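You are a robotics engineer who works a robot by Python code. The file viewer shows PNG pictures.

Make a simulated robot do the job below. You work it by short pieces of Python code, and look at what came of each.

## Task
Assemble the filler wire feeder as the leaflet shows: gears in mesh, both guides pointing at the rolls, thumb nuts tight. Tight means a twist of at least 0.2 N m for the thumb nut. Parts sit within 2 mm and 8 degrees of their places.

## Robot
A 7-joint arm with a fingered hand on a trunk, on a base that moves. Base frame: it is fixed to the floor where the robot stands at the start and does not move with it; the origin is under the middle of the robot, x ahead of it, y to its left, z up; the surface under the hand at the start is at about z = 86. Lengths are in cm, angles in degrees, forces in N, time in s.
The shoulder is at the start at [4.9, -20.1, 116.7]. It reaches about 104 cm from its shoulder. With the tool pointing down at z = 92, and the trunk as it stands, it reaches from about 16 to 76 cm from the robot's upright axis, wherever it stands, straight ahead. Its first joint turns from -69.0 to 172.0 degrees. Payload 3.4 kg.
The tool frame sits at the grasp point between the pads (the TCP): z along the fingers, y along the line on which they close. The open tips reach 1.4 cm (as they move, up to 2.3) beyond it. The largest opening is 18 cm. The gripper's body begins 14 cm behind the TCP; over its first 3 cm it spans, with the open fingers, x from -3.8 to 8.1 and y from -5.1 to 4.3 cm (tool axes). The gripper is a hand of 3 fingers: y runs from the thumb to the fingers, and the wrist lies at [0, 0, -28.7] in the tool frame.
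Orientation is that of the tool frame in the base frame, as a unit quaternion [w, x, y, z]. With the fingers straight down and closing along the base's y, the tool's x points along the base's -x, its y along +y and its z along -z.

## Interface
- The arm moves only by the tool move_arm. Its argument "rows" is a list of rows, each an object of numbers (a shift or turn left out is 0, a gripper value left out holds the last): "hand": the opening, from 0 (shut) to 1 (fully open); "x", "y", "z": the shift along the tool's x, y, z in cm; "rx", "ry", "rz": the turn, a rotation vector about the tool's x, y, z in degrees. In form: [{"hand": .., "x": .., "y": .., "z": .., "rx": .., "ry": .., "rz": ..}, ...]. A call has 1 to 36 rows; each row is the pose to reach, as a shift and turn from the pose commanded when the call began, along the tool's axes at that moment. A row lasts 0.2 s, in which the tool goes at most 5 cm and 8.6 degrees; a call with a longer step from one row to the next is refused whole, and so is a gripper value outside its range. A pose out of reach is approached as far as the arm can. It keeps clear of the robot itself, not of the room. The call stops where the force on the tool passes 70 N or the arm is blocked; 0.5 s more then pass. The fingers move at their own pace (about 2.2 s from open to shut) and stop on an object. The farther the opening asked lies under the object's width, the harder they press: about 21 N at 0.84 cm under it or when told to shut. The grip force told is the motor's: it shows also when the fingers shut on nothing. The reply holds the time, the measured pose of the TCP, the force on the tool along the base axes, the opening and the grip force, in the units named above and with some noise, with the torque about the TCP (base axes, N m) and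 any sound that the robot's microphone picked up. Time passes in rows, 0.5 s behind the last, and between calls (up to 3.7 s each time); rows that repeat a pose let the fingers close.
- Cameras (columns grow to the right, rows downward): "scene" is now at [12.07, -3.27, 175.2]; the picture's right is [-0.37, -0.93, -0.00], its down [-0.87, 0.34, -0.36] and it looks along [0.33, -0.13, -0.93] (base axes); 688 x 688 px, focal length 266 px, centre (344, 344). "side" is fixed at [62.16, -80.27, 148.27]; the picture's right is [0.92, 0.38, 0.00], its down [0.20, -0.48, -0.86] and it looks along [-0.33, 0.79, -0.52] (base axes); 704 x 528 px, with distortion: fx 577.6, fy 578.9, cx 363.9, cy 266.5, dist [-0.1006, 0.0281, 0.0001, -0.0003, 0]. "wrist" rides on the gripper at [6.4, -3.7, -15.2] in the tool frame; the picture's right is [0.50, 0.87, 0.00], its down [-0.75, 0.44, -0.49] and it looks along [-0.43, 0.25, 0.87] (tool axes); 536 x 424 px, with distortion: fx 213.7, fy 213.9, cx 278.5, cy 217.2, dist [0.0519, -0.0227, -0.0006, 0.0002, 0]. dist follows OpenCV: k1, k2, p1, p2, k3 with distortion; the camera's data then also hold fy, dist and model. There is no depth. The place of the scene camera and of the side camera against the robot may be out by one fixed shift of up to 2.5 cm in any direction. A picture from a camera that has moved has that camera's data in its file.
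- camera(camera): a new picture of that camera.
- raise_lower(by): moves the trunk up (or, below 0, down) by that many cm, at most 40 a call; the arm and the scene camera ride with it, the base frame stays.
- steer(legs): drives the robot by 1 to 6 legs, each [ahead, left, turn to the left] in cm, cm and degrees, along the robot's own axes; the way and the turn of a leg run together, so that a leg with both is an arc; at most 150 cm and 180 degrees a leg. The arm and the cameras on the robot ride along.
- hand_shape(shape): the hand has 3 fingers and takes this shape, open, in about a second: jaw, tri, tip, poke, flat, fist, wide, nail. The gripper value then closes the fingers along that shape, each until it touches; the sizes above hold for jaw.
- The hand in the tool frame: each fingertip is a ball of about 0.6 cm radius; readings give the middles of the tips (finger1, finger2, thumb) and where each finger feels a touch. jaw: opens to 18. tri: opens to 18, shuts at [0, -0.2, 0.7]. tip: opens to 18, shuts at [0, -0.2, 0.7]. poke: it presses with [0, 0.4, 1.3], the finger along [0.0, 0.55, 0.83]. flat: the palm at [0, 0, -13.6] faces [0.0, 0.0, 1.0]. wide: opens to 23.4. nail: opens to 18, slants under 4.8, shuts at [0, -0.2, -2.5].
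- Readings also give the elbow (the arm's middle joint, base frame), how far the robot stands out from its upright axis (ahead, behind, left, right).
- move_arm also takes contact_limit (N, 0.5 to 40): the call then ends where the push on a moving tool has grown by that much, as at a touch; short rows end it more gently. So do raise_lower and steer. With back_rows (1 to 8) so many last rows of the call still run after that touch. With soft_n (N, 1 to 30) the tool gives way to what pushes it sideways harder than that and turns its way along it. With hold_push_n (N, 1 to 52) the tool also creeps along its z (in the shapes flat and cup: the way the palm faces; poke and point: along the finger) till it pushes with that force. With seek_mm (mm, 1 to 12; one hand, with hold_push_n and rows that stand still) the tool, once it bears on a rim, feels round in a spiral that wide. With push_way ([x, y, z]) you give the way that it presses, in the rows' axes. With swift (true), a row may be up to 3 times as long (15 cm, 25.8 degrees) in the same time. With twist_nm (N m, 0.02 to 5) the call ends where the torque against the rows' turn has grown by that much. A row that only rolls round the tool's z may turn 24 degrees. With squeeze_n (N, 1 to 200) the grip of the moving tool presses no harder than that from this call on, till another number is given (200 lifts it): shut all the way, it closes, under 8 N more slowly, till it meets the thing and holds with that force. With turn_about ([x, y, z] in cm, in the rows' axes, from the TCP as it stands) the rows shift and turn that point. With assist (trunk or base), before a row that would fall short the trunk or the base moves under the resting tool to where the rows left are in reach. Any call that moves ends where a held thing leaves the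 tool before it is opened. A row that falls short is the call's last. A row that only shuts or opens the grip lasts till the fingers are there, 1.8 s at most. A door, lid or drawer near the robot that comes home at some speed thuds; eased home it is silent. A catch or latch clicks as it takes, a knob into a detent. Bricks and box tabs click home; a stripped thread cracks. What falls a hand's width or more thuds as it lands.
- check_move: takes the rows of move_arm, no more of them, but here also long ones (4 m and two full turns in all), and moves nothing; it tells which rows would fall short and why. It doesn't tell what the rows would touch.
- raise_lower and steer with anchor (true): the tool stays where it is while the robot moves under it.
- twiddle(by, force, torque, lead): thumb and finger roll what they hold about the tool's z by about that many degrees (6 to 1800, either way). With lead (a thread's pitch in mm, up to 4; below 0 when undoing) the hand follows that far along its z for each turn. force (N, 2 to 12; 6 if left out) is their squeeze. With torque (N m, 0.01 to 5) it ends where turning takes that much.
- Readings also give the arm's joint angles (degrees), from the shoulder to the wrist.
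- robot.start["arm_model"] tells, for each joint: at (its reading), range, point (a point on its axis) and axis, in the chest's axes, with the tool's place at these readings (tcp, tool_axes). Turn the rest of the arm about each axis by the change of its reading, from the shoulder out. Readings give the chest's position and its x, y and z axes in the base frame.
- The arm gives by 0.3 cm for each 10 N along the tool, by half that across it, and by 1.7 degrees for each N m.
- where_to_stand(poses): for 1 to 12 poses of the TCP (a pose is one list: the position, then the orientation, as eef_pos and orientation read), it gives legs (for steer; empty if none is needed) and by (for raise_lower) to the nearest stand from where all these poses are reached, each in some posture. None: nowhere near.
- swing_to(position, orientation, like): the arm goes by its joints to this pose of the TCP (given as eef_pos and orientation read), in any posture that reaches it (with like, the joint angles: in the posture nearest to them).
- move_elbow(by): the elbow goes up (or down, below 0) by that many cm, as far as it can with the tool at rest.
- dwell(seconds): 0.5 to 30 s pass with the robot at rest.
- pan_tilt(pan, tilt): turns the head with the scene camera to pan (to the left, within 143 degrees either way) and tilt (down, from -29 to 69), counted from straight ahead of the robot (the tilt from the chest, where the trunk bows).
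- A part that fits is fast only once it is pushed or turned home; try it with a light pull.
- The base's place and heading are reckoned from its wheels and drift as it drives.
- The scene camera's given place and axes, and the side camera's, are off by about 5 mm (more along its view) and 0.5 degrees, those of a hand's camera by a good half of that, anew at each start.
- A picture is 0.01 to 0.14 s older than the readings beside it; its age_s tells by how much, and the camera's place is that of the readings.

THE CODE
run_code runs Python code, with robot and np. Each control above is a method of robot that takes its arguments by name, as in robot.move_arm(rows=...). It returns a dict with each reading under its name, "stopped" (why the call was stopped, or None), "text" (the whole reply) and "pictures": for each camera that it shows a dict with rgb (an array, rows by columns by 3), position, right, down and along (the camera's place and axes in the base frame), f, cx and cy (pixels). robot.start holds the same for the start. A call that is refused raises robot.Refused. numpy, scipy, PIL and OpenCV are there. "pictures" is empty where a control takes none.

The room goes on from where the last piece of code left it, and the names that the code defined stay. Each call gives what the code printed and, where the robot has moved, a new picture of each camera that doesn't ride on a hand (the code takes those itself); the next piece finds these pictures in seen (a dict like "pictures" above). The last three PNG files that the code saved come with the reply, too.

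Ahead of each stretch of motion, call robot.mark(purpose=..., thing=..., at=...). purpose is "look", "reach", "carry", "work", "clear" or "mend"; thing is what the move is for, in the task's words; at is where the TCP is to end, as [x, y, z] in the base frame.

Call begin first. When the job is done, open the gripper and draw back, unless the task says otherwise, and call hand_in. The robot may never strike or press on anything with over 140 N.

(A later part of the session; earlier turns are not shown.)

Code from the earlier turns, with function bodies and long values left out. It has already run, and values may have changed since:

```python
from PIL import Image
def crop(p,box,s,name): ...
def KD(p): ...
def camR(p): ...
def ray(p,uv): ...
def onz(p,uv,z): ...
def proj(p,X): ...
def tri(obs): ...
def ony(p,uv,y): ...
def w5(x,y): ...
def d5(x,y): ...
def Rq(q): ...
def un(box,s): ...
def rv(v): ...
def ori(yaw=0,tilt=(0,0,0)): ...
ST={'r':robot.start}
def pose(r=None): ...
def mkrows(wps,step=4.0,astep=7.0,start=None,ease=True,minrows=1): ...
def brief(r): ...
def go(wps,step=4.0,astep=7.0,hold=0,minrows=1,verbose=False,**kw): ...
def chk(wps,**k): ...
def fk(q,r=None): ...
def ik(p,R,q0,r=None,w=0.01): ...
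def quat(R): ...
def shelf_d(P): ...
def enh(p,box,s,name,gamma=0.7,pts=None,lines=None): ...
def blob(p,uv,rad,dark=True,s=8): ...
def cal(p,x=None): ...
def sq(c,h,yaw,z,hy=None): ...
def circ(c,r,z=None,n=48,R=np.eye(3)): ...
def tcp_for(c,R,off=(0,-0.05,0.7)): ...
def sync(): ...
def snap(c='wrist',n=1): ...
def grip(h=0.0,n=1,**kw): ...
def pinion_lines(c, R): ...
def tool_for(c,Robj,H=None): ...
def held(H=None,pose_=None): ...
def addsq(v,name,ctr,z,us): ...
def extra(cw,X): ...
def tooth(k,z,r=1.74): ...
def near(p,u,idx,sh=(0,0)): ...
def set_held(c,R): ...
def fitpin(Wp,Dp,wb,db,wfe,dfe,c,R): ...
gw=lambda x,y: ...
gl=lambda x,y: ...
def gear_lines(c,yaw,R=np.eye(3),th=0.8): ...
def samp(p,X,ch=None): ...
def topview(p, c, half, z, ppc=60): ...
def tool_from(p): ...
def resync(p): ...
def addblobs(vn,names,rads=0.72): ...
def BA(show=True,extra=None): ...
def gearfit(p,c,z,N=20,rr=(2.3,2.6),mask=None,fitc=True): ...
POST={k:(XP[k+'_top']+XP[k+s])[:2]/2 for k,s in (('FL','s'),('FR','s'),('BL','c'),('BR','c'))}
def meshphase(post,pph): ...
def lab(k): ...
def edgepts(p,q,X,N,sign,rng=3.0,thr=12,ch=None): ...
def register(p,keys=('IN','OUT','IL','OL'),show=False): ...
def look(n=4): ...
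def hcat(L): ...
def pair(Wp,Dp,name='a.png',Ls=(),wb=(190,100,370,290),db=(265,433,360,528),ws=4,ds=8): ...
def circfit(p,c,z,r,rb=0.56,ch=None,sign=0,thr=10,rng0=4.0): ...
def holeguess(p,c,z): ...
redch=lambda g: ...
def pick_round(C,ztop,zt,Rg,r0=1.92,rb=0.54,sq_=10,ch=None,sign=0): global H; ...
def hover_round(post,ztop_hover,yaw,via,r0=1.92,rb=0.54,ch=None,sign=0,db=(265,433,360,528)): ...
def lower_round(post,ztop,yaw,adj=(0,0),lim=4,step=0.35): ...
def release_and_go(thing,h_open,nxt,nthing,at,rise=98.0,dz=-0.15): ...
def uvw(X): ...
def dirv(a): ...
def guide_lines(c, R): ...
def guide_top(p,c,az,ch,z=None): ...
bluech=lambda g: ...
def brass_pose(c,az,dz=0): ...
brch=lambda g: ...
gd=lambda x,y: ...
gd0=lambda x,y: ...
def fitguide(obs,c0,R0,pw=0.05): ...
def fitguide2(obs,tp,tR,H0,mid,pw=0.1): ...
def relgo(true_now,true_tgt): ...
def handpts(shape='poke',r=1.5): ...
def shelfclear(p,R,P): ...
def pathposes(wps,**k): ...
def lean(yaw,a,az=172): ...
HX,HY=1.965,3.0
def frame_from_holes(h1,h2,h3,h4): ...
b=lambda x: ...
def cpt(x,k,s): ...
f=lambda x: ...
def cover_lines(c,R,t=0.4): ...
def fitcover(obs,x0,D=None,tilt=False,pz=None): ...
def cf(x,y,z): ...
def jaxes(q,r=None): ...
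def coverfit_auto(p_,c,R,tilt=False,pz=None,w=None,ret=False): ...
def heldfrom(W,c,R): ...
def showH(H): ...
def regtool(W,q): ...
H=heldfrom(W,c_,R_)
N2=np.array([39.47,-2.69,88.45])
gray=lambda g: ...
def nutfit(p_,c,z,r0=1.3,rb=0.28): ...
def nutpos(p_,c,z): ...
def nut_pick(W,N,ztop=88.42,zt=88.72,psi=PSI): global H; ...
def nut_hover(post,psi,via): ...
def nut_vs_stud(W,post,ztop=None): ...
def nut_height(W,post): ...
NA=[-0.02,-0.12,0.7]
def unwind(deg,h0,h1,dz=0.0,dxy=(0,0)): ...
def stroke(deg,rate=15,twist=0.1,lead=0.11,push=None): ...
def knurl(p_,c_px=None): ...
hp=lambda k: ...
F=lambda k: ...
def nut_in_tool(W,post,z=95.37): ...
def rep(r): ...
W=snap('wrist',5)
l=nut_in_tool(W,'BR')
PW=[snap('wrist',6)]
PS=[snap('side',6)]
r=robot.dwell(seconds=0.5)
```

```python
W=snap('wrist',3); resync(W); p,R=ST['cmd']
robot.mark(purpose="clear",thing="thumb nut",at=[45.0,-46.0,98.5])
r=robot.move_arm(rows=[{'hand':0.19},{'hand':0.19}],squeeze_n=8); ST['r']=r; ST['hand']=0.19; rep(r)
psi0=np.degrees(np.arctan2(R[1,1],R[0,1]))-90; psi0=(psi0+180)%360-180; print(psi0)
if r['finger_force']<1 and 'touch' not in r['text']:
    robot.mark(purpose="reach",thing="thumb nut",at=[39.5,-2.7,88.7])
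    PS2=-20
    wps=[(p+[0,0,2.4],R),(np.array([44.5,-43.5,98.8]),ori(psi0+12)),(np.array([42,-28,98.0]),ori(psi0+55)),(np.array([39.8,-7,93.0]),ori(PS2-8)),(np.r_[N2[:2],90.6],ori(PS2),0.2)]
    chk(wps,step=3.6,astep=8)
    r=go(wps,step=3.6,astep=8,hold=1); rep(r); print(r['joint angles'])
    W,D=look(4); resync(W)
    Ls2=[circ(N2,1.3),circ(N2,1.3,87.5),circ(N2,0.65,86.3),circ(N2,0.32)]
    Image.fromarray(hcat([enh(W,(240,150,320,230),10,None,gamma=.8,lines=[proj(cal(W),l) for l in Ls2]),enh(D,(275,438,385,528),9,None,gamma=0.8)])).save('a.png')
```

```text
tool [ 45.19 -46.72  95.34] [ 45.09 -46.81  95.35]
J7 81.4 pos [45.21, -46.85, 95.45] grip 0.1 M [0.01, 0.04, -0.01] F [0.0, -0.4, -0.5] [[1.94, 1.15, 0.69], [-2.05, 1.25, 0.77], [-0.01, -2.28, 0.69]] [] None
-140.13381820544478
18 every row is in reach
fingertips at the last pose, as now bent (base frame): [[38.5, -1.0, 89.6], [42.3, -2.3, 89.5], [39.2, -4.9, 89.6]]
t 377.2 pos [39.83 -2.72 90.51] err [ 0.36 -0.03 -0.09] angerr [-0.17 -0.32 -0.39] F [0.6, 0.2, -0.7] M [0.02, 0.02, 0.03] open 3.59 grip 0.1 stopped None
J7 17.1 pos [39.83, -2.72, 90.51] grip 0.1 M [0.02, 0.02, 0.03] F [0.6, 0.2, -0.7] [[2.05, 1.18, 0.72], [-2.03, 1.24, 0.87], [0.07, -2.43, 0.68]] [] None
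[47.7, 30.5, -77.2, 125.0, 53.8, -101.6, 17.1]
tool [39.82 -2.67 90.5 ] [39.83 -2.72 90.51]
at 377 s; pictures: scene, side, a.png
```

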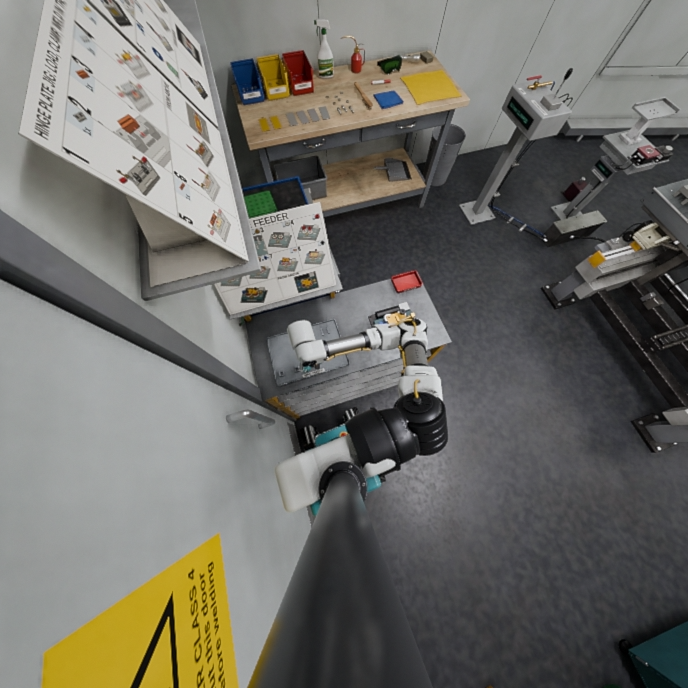

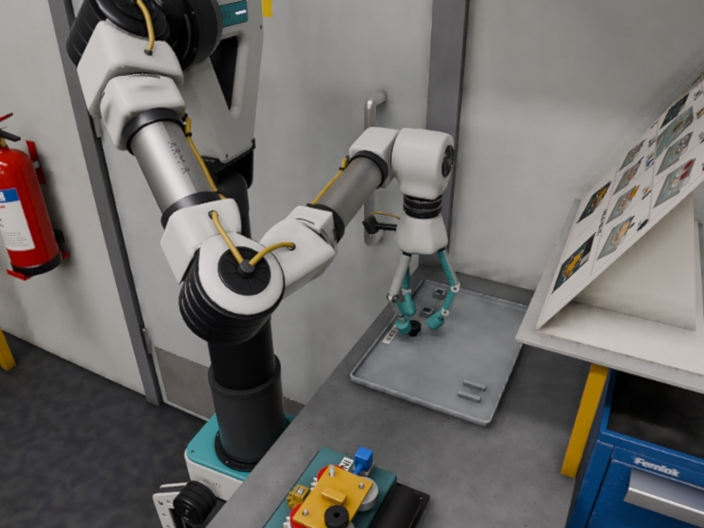

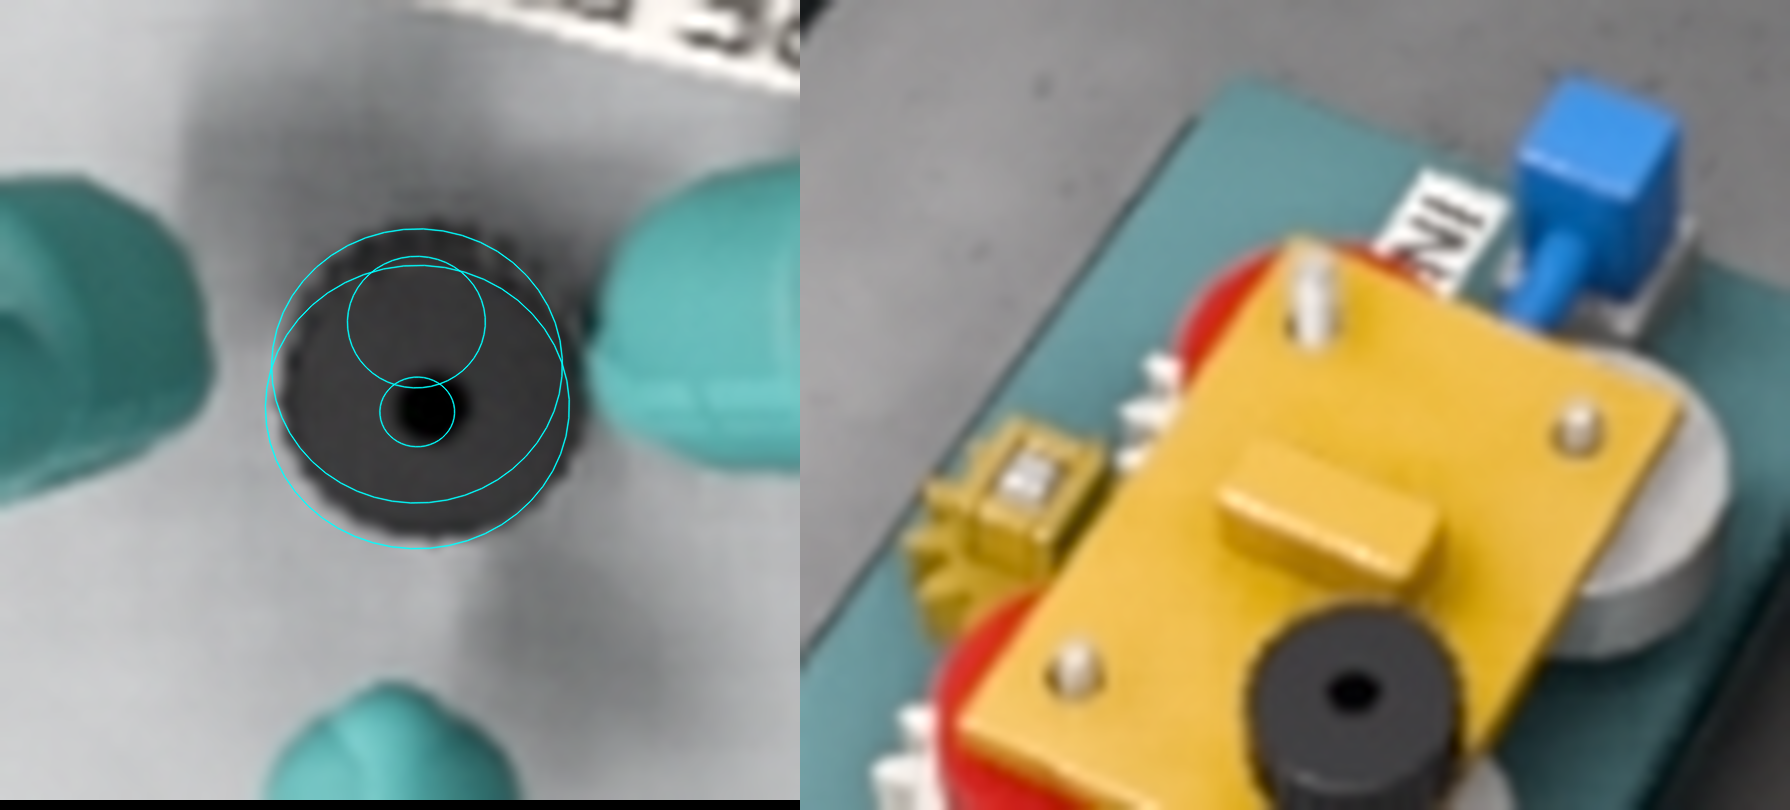

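```python
W,ok=nut_pick(W,N2,ztop=88.42,zt=88.58,psi=PS2); D=snap('side',3)
n=held(H,tool_from(W))[0] if ok else N2
pair(W,D,'a.png',[circ(n,1.3),circ(n,1.3,n[2]-.95),circ(n,0.65,n[2]-2.15),circ(n,0.32)],wb=(240,160,320,240),db=(385,295,445,355),ws=10,ds=13)
```

```text
nut [39.42 -2.56 88.42] cmd-cam [ 0.01 -0.02  0.01]
t 378.8 pos [39.55 -2.59 88.52] err [ 0.12 -0.03 -0.06] angerr [-0.15 -0.21 -0.39] F [-0.5, 0.9, -0.4] M [-0.03, 0.01, -0.02] open 3.59 grip 0.0 stopped None
nut in tool [ 0.01 -0.11  0.25]
t 380.2 pos [39.58 -2.61 88.51] err [ 0.15 -0.05 -0.07] angerr [-0.17 -0.32 -0.39] F [0.4, -0.5, 0.1] M [0.0, 0.0, -0.02] open 2.27 grip 7.8 stopped None
[[1.44, 0.89, 0.71], [-1.25, 0.83, 0.72], [0.04, -1.75, 0.67]] ['touch: [[1.23, 0.61, 0.72], [-0.94, 0.58, 0.64], [-0.04, -1.33, 0.7]]']
tool [39.65 -2.5  88.66] [39.58 -2.61 88.51]
held [-0.01 -0.08  0.24]
at 380 s; pictures: scene, side, a.png
```

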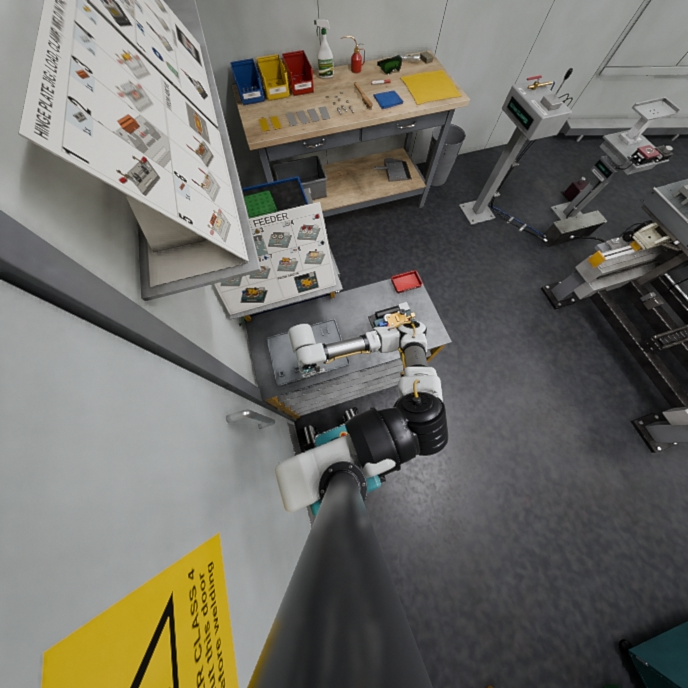

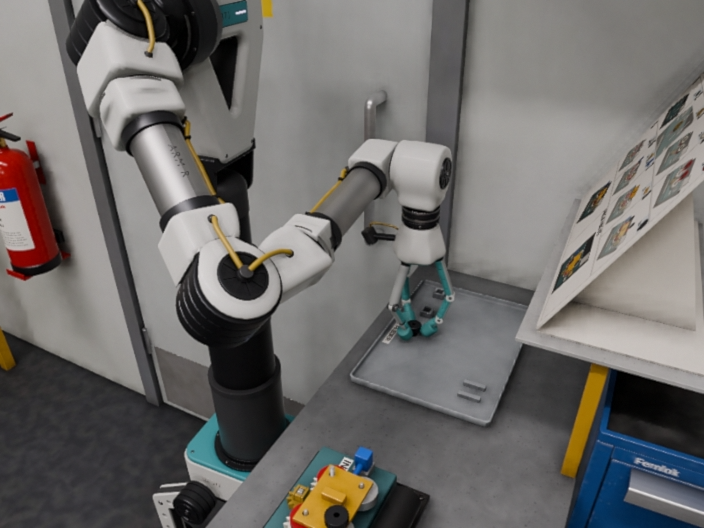

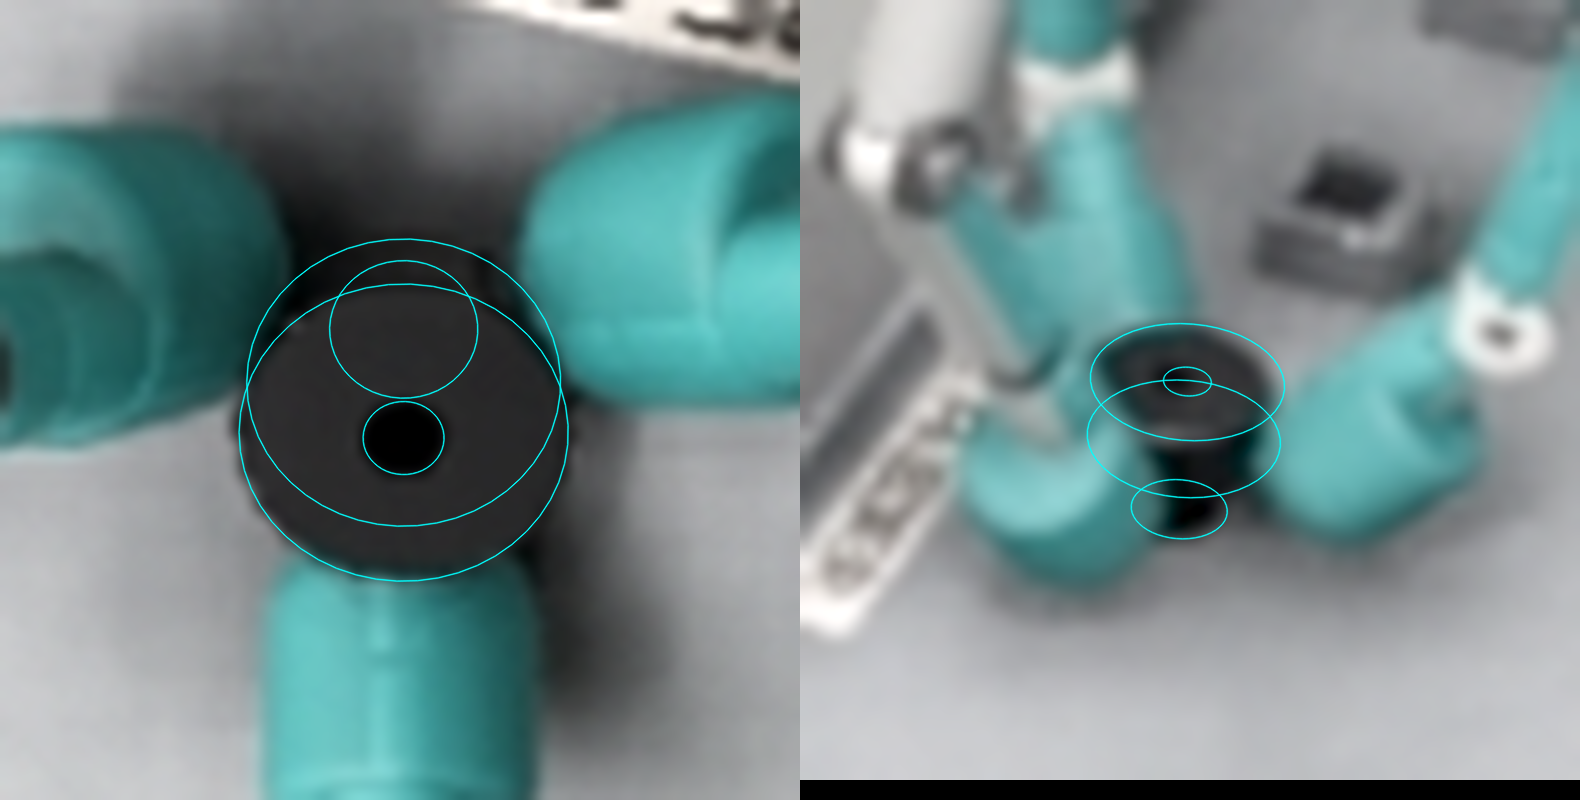

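```python
PS3=108
p,R=ST['cmd']; Rh=ori(PS3); ph=np.r_[POST['FL'][:2],97.0]-Rh@H['c']
robot.mark(purpose="carry",thing="thumb nut",at=list((ph-[0,0,1.2]).round(1)))
wps=[(p+[0,-0.1,2.2],R),(np.array([40.3,-18,96.0]),ori(35)),(np.array([41.3,-33,98.2]),ori(90)),(ph+[-0.1,1.2,0.8],Rh),(ph,Rh)]
chk(wps,step=3.6,astep=8)
r=go(wps,step=3.6,astep=8,hold=2); print(r['joint angles'],r['fingertips'])
W,D=look(5); resync(W)
n,st,c_,R_=nut_vs_stud(W,'FL')
Ls2=[circ(n,1.3),circ(n,0.65,n[2]-2.15),circ(n,0.32)]+cover_lines(c_,R_)+[circ(c_+R_@[s[0]*HX,s[1]*HY,z-93.2],0.25) for s,z in(((-1,1),94.4),((-1,-1),93.6),((1,1),93.6))]
Image.fromarray(hcat([enh(W,(205,100,335,240),6,None,gamma=0.8,lines=[proj(cal(W),l) for l in Ls2]),enh(D,(290,428,390,518),9,None,gamma=0.8,lines=[proj(cal(D),l) for l in Ls2])])).save('a.png')
```

```text
19 every row is in reach
fingertips at the last pose, as now bent (base frame): [[41.4, -42.2, 96.3], [40.6, -39.5, 96.4], [43.4, -39.9, 96.3]]
t 384.6 pos [ 41.72 -40.38  97.1 ] err [ 0.07  0.1  -0.14] angerr [0.02 0.41 0.07] F [0.0, 0.0, -0.1] M [0.02, 0.0, 0.01] open 2.26 grip 8.2 stopped None
[57.8, 80.9, -74.2, 125.8, 76.3, -80.4, -152.7] [[1.44, 0.89, 0.71], [-1.25, 0.83, 0.72], [0.04, -1.75, 0.67]]
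tool [ 41.82 -40.44  96.99] [ 41.72 -40.38  97.1 ]
coverfit [ 0.04  0.01  0.   -0.    0.    0.34  0.01] n 52 mad 0.17
nut [ 41.88 -40.42  96.75] hole [ 41.76 -40.45  93.22] diff [0.11 0.03 3.53] nut in tool [ 0.   -0.06  0.24]
at 385 s; pictures: scene, side, a.png
```

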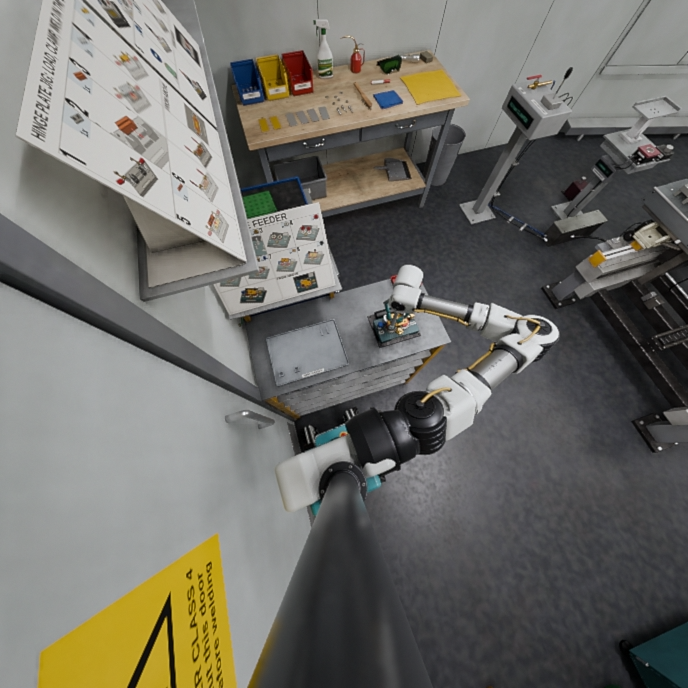

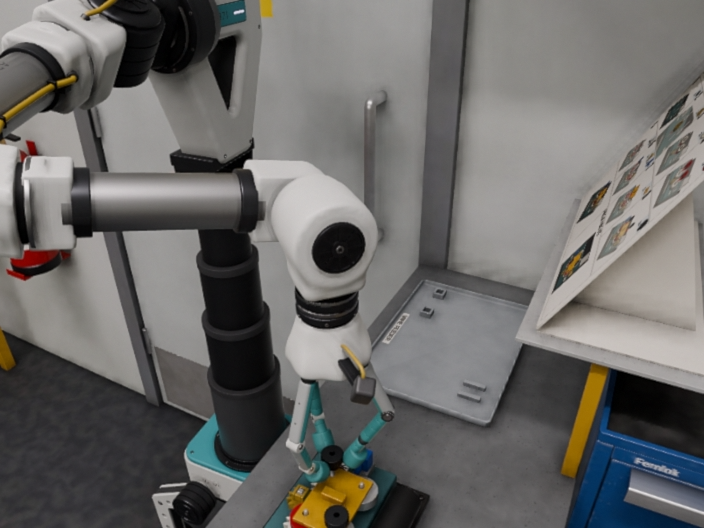

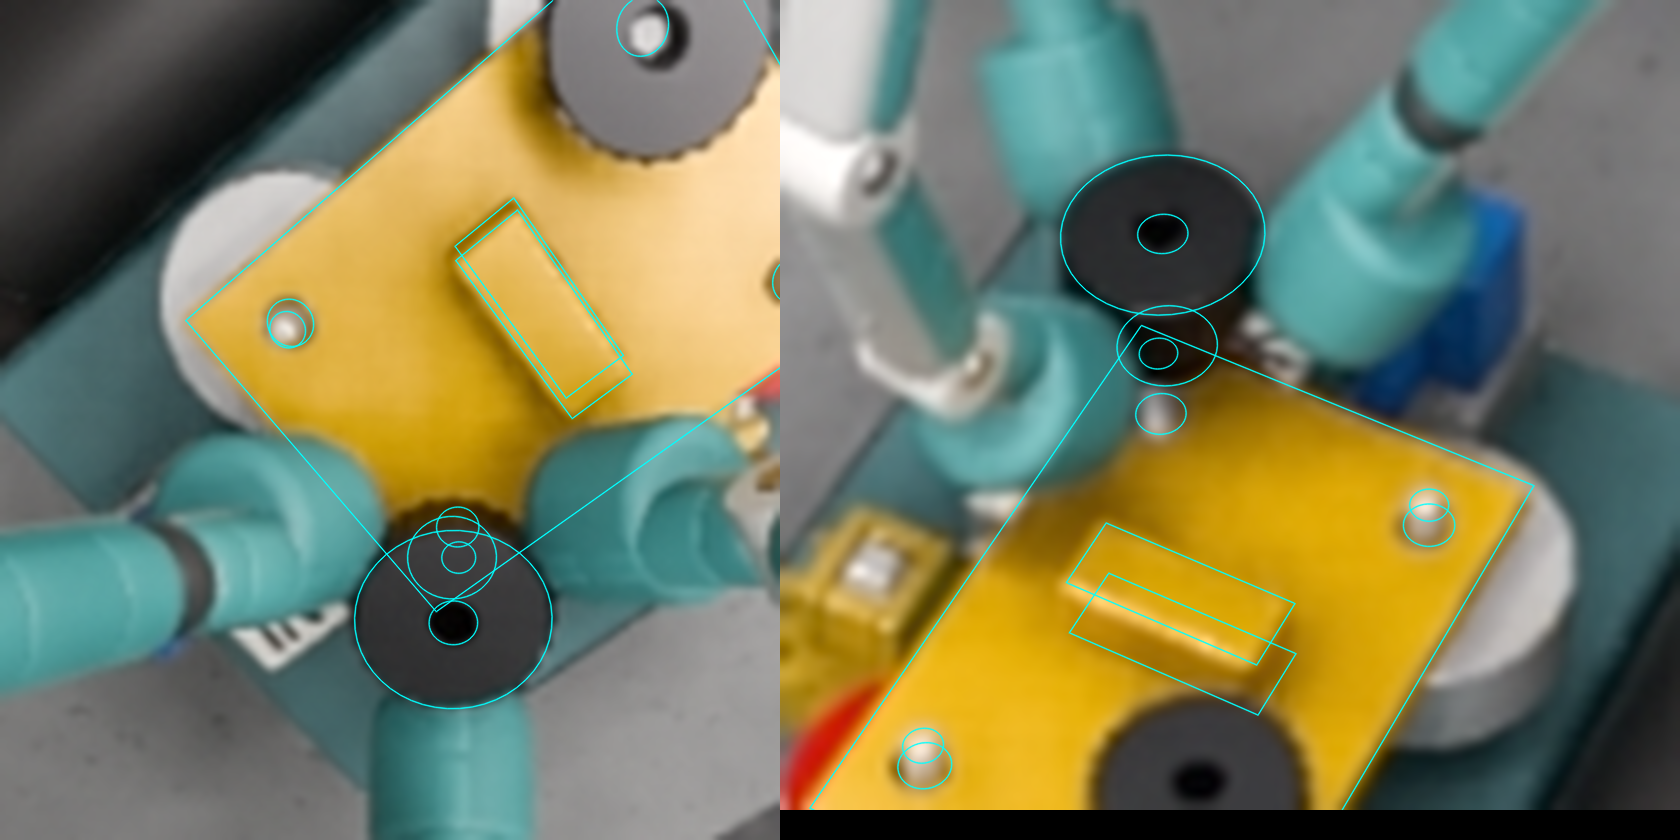

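```python
p,R=ST['cmd']; z0=p[2]
r=go([(p+[-0.13,-0.04,-0.1],R),(p+[-0.13,-0.04,-1.4],R)],step=0.15,contact_limit=3); rep(r)
W,D=look(4); resync(W); print('went down',z0-ST['cmd'][0][2])
n,st,c_,R_=nut_vs_stud(W,'FL')
Lf=[circ(np.r_[POST['FL'][:2],95.35],1.3),circ(np.r_[POST['FL'][:2],95.35],0.32)]
Image.fromarray(hcat([enh(W,(205,100,335,240),6,None,gamma=0.8),enh(D,(290,428,390,518),9,None,gamma=0.8,lines=[proj(cal(D),l) for l in Lf])])).save('a.png')
```

```text
t 386.8 pos [ 41.58 -40.55  96.55] err [-0.06 -0.1   0.91] angerr [-0.23 -0.01  0.07] F [0.1, 1.3, 0.8] M [0.04, 0.01, 0.0] open 2.29 grip 7.9 stopped stopped in row 8: the force on the tool changed by as much as was asked; the commanded pose now lies on the row's line, as far along as the tool got
time_s: 386.8
eef_pos: [41.58, -40.55, 96.55]
orientation: [0.004, 0.81, -0.586, -0.001]
contact_force: [0.1, 1.3, 0.8]
moment: [0.04, 0.01, 0.0]
opening: 2.29
finger_force: 7.9
shape: tip
fingertips: [[1.45, 0.77, 0.61], [-1.25, 0.83, 0.72], [0.04, -1.75, 0.67]]
touch: [[1.24, 0.76, 0.75], [-0.99, 0.65, 0.63], [-0.05, -1.29, 0.71]]
joint angles: [57.2, 80.8, -74.4, 125.5, 75.7, -79.7, -152.7]
elbow: [10.26, -57.48, 132.74]
joints allow a turn about the tool's z of: [320.0, -10.0]
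trunk travel left (down, up): [-47.8, 6.5]
robot x, y, heading: [0.24, -0.25, 0.2]
stands out: [49.4, 25.6, 23.8, 65.8]
chest position: [0.34, -0.72, 137.15]
chest axes: [[1.0, 0.0001, -0.0038], [0.0, 1.0, 0.0053], [0.0038, -0.0053, 1.0]]
head pan, tilt: [-21.5, 68.8]
stopped in row 8: the force on the tool changed by as much as was asked; the commanded pose now lies on the row's line, as far along as the tool got
J7 -152.7 pos [41.58, -40.55, 96.55] grip 7.9 M [0.04, 0.01, 0.0] F [0.1, 1.3, 0.8] [[1.45, 0.77, 0.61], [-1.25, 0.83, 0.72], [0.04, -1.75, 0.67]] ['touch: [[1.24, 0.76, 0.75], [-0.99, 0.65, 0.63], [-0.05, -1.29, 0.71]]'] stopped in row 8: the force on the tool changed by as much as was asked; the commanded pose now lies on the row's line, as far along as the tool got
tool [ 41.69 -40.31  96.49] [ 41.58 -40.55  96.55]
went down 0.5228225046163857
coverfit [ 0.02  0.17  0.13 -0.    0.    0.16 -0.  ] n 52 mad 0.12
nut [ 41.75 -40.29  96.25] hole [ 41.75 -40.29  93.35] diff [-0.  -0.   2.9] nut in tool [-0.   -0.06  0.24]
at 387 s; pictures: scene, side, a.png
```

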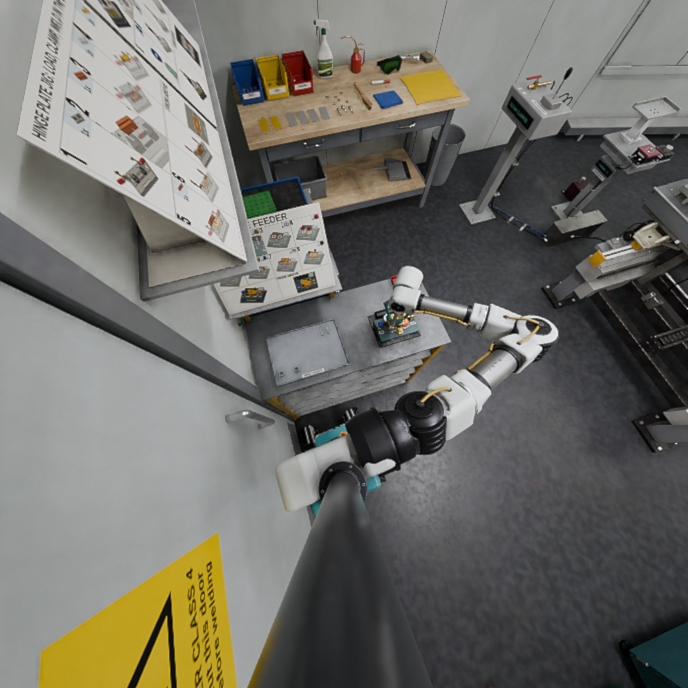

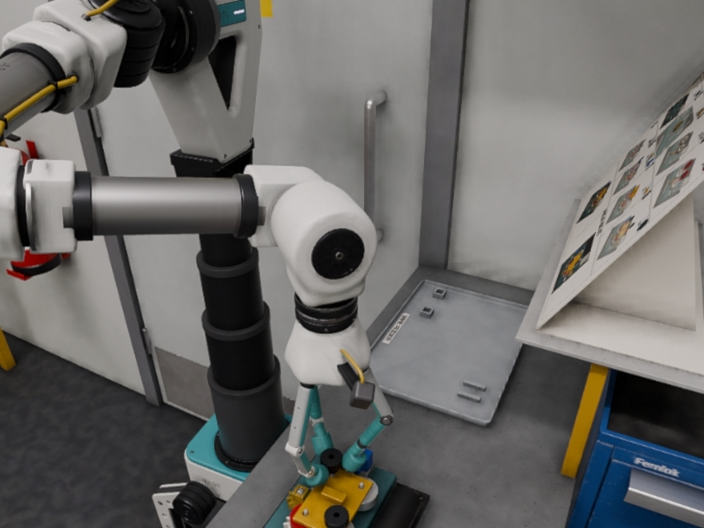

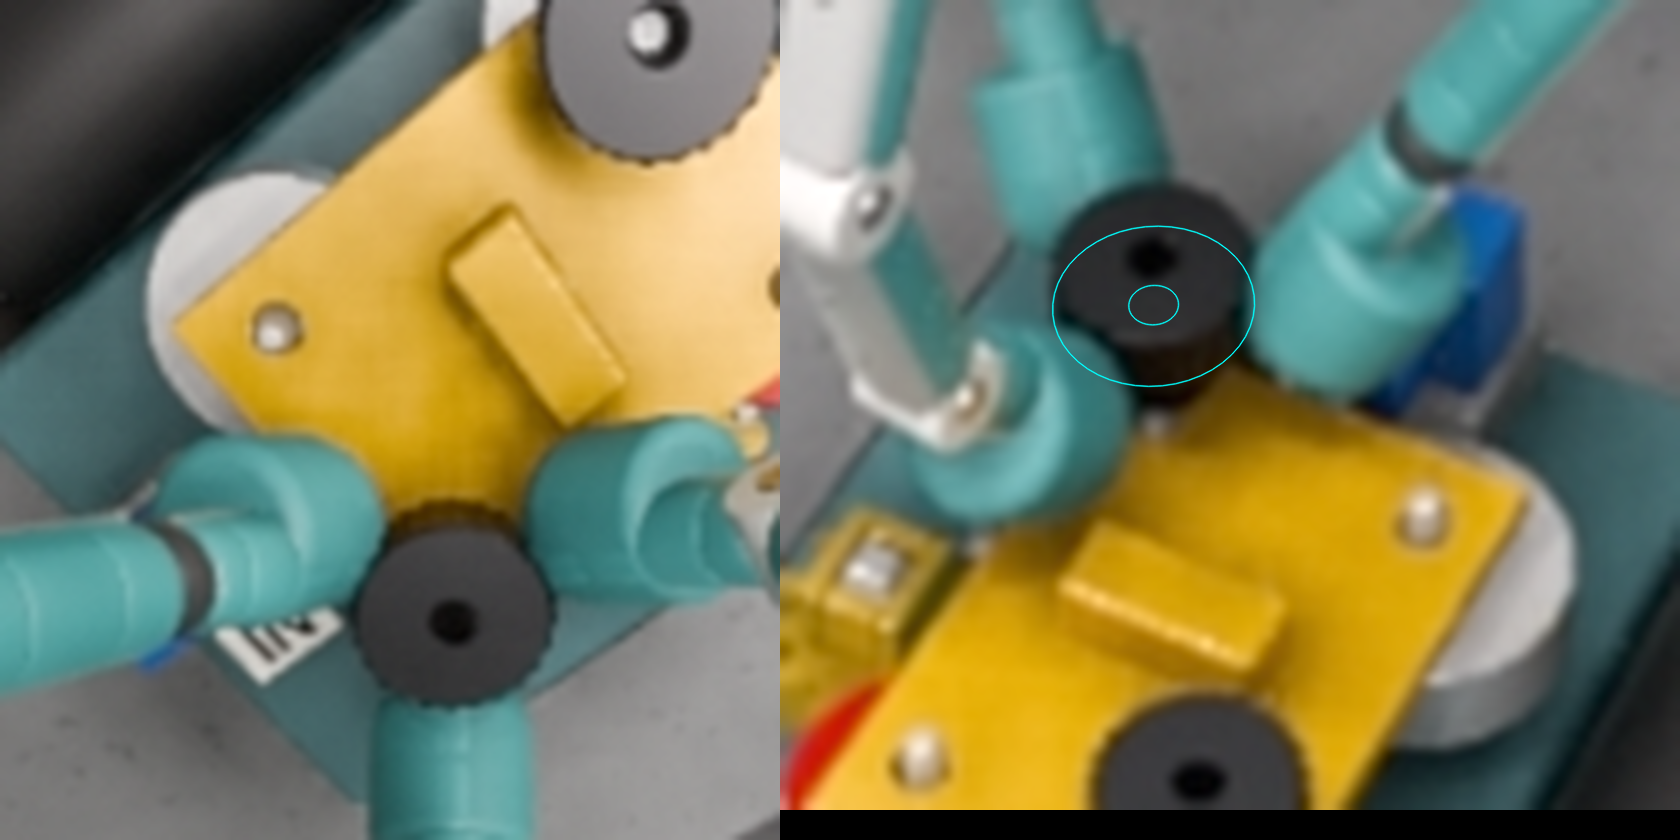

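```python
robot.mark(purpose="work",thing="thumb nut",at=[41.65,-40.45,95.5])
NA=[0.0,-0.09,0.7]
z0=ST['cmd'][0][2]
ang=np.cumsum([4,8,12]+[18]*15+[10,5])
r=robot.move_arm(rows=[{'rz':float(a)} for a in ang],hold_push_n=3,twist_nm=0.12,turn_about=NA); ST['r']=r; rep(r); print(r['joint angles'])
W,D=look(4); resync(W); print('went down',z0-ST['cmd'][0][2])
X,c_,R_=nut_height(W,'FL')
Image.fromarray(hcat([enh(W,(205,100,335,240),6,None,gamma=0.8),enh(D,(290,428,390,518),9,None,gamma=0.8,lines=[proj(cal(D),l) for l in Lf])])).save('a.png')
```

```text
J7 155.1 pos [41.7, -40.46, 95.69] grip 8.2 M [0.01, 0.02, 0.01] F [-0.7, 2.5, 1.7] [[1.4, 0.82, 0.53], [-1.4, 0.85, 0.65], [0.04, -1.75, 0.67]] ['touch: [[1.08, 0.59, 0.63], [-0.99, 0.61, 0.74], [-0.03, -1.31, 0.72]]'] None
[42.3, 79.3, -59.1, 124.9, 74.0, -81.7, 155.1]
tool [ 41.69 -40.36  95.82] [ 41.7  -40.46  95.69]
went down 0.7670733177953508
coverfit [-0.09  0.13  0.   -0.    0.    0.7   0.03] n 41 mad 0.21
nut top [ 41.59 -40.23  95.49] over cover 2.2643692245559777 miss 0.11145013392743232 in tool [-0.14 -0.09  0.33]
at 391 s; pictures: scene, side, a.png
```

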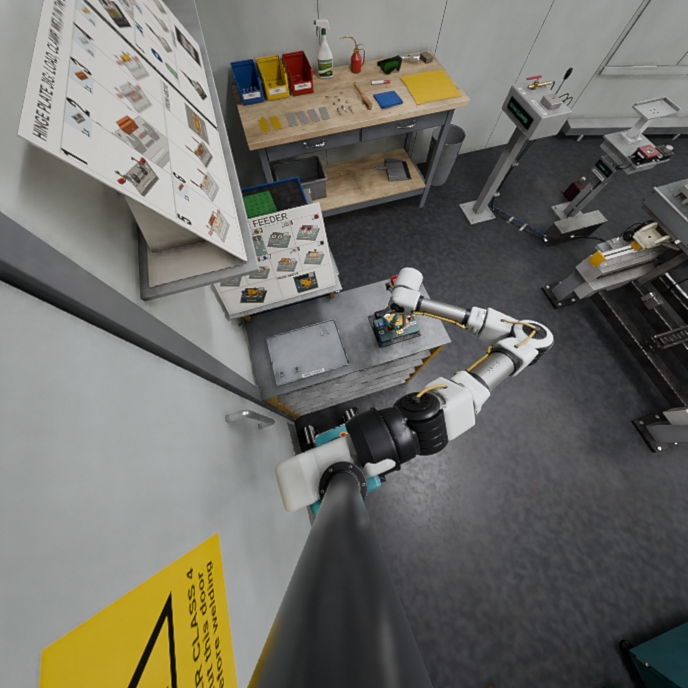

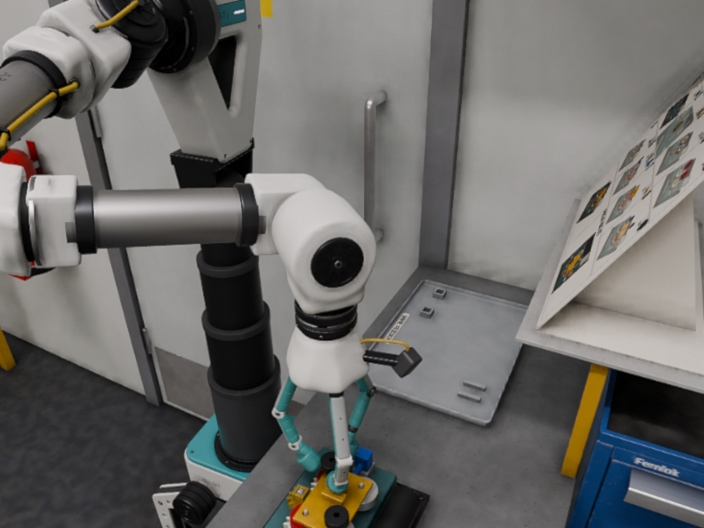

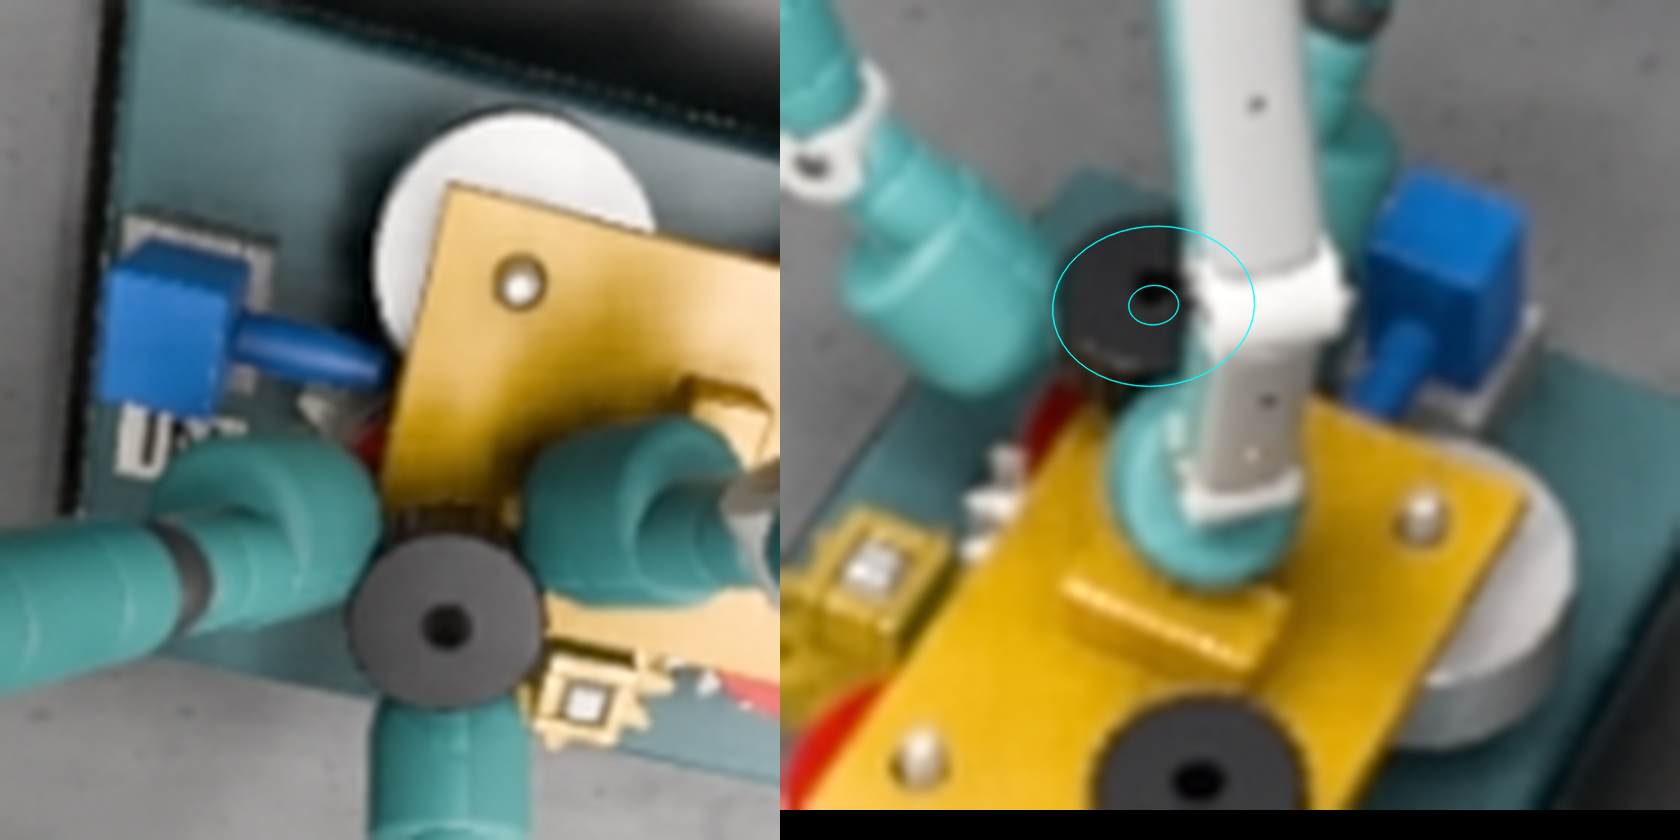

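```python
def turnrows(deg,rate=23.5,**k):
    n=int(np.ceil(abs(deg)/rate))+1; w=np.ones(n); w[0]=w[-1]=0.5; s=np.cumsum(w)/w.sum()
    return [dict(k,rz=float(deg*t)) for t in s]
def cycle(post,ztop,back=303,fwd=303,twist=0.1,sq_=8):
    r=robot.move_arm(rows=[{'hand':0.175}]+turnrows(-back),turn_about=NA); ST['r']=r; ST['hand']=0.175
    if r['stopped']: print(r['text']); return r
    W=snap('wrist',4); tp,tR=tool_from(W); n=nutpos(W,np.r_[POST[post][:2],ztop],ztop); l=tR.T@(n-tp)
    zt=(tp[2]+r['eef_pos'][2])/2
    sh=np.r_[np.clip(l[:2]-[-0.02,-0.11],-0.3,0.3),np.clip(zt-(ztop+0.13),-0.3,0.3)]
    k={a:round(float(v),3) for a,v in zip('xyz',sh)}; j0=r['joint angles'][6]
    r=robot.move_arm(rows=[dict(k,hand=0.15),dict(k,hand=0.0)]+turnrows(fwd,**k),twist_nm=twist,turn_about=NA,squeeze_n=sq_); ST['r']=r; ST['hand']=0.0
    print('in tool',l,'shift',sh,'turned',round(r['joint angles'][6]-j0),'t',r['time_s']); rep(r); return r
SIDE=[]
for zt_ in (95.7,95.6):
    r=cycle('FL',zt_); SIDE.append(snap('side',4))
    if r['stopped']: break
W=snap('wrist',4); resync(W); print(r['joint angles'])
Image.fromarray(hcat([enh(p_,(312,445,352,480),16,None,gamma=0.7,lines=[proj(cal(p_),l) for l in Lf]) for p_ in [D]+SIDE])).save('a.png')
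```

```text
in tool [-0.14 -0.12 -0.2 ] shift [-0.12 -0.01 -0.3 ] turned 302 t 399.9
J7 155.2 pos [41.52, -40.43, 95.87] grip 8.0 M [-0.03, 0.0, -0.01] F [-0.2, -0.6, 0.0] [[1.47, 0.73, 0.71], [-1.35, 0.81, 0.67], [0.0, -1.65, 0.63]] ['touch: [[1.17, 0.54, 0.68], [-1.01, 0.68, 0.75], [-0.11, -1.3, 0.6]]'] None
in tool [-0.06 -0.11  0.29] shift [-0.04  0.    0.18] turned 303 t 408.2
J7 155.4 pos [41.79, -40.3, 95.75] grip 8.1 M [-0.01, 0.02, 0.06] F [-0.5, 0.3, -0.6] [[1.42, 0.91, 0.7], [-1.4, 0.88, 0.68], [0.03, -1.72, 0.62]] ['touch: [[1.11, 0.73, 0.7], [-0.99, 0.78, 0.72], [0.01, -1.16, 0.57]]'] None
tool [ 41.77 -40.21  95.72] [ 41.79 -40.3   95.75]
[43.6, 79.7, -60.1, 125.4, 74.5, -81.6, 155.4]
at 408 s; pictures: scene, side, a.png
```

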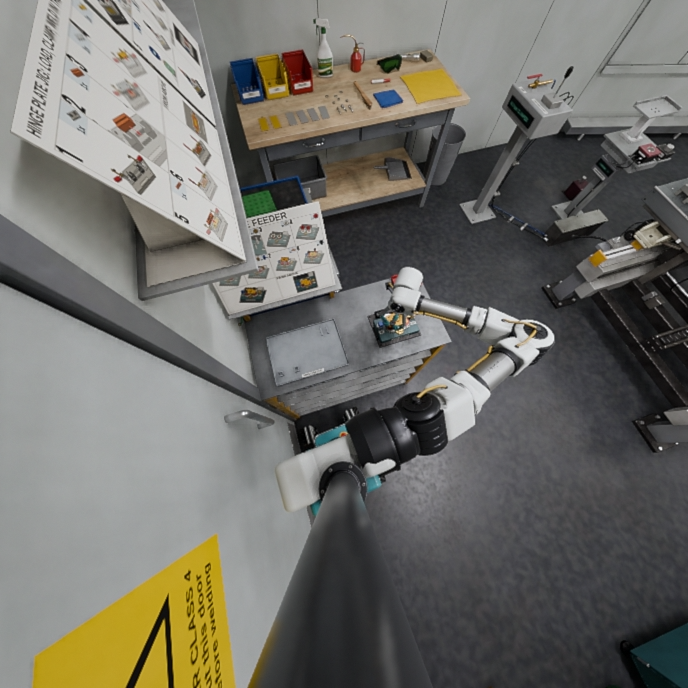

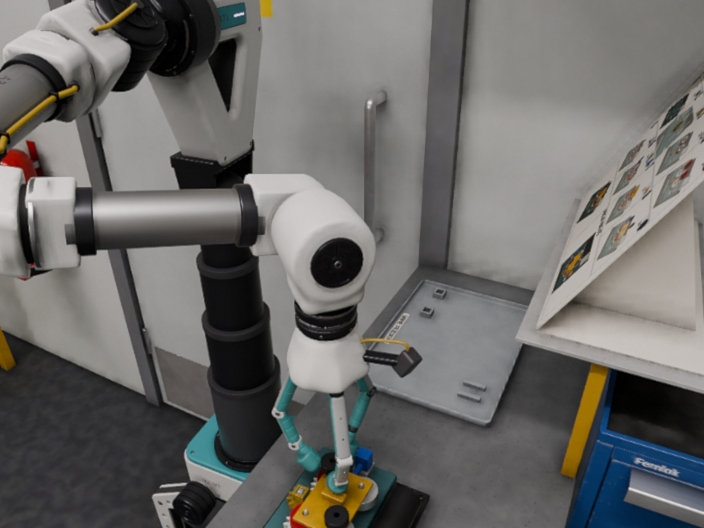

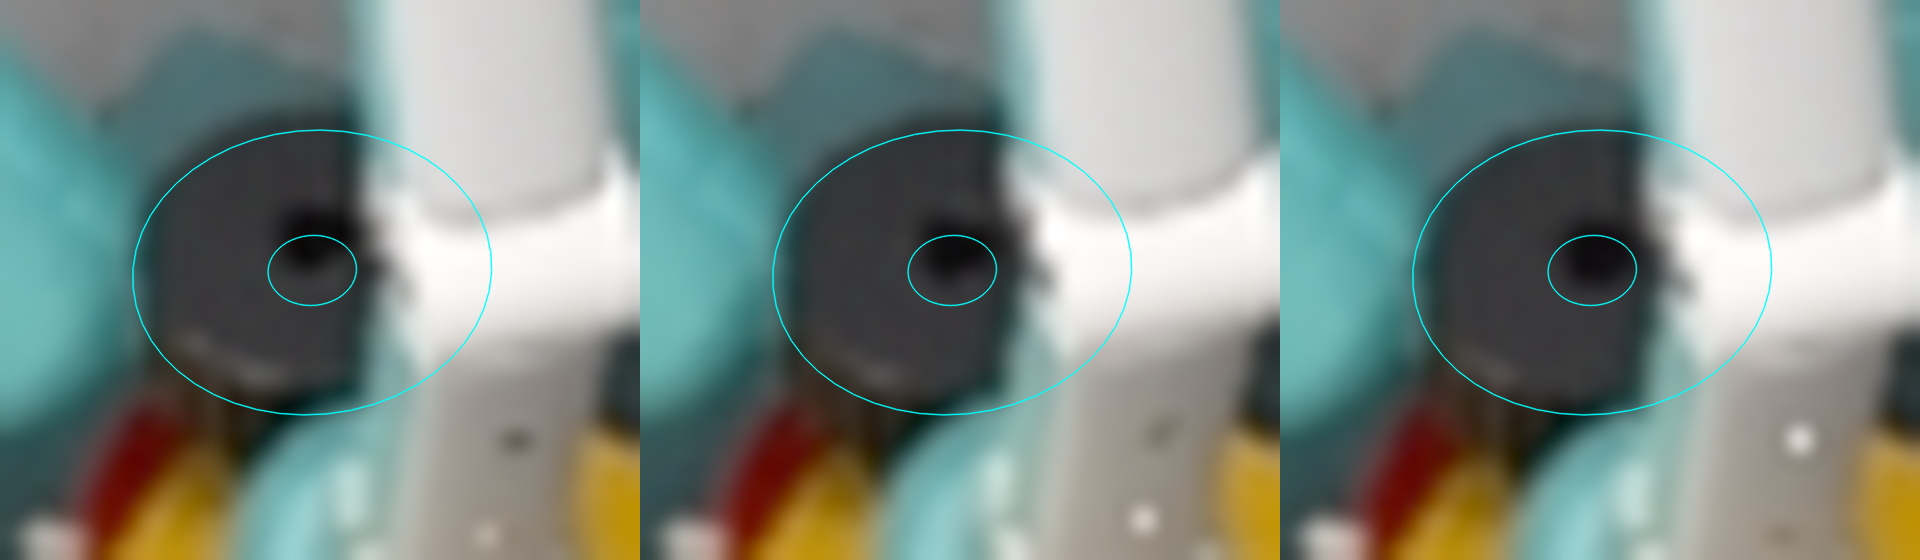

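```python
for zt_ in (95.52,95.42):
    r=cycle('FL',zt_,twist=0.09); SIDE.append(snap('side',4))
    if r['stopped']: break
W=snap('wrist',4); resync(W); print(r['joint angles'])
Image.fromarray(hcat([enh(p_,(312,445,352,480),16,None,gamma=0.7,lines=[proj(cal(p_),l) for l in Lf]) for p_ in SIDE[-3:]])).save('a.png')
```

```text
in tool [-0.07 -0.16  0.29] shift [-0.05 -0.05  0.12] turned 302 t 416.8
J7 155.4 pos [41.61, -40.35, 95.49] grip 6.8 M [-0.03, 0.01, 0.02] F [-1.8, -0.9, 0.2] [[1.53, 0.91, 0.7], [-1.44, 0.82, 0.57], [-0.02, -1.69, 0.55]] ['touch: [[1.11, 0.7, 0.79], [-1.01, 0.61, 0.61], [-0.04, -1.26, 0.55]]'] None
in tool [-0.04 -0.02  0.27] shift [-0.02  0.09  0.16] turned 302 t 424.9
J7 155.6 pos [41.57, -40.33, 95.28] grip 5.7 M [-0.02, 0.07, 0.01] F [-1.5, -1.6, 0.2] [[1.49, 0.99, 0.74], [-1.3, 0.9, 0.7], [0.03, -1.67, 0.65]] ['touch: [[1.21, 0.72, 0.65], [-0.86, 0.81, 0.73], [-0.02, -1.31, 0.64]]'] None
tool [ 41.58 -40.29  95.5 ] [ 41.57 -40.33  95.28]
[42.7, 79.5, -59.8, 125.3, 73.8, -81.4, 155.6]
at 425 s; pictures: scene, side, a.png
```

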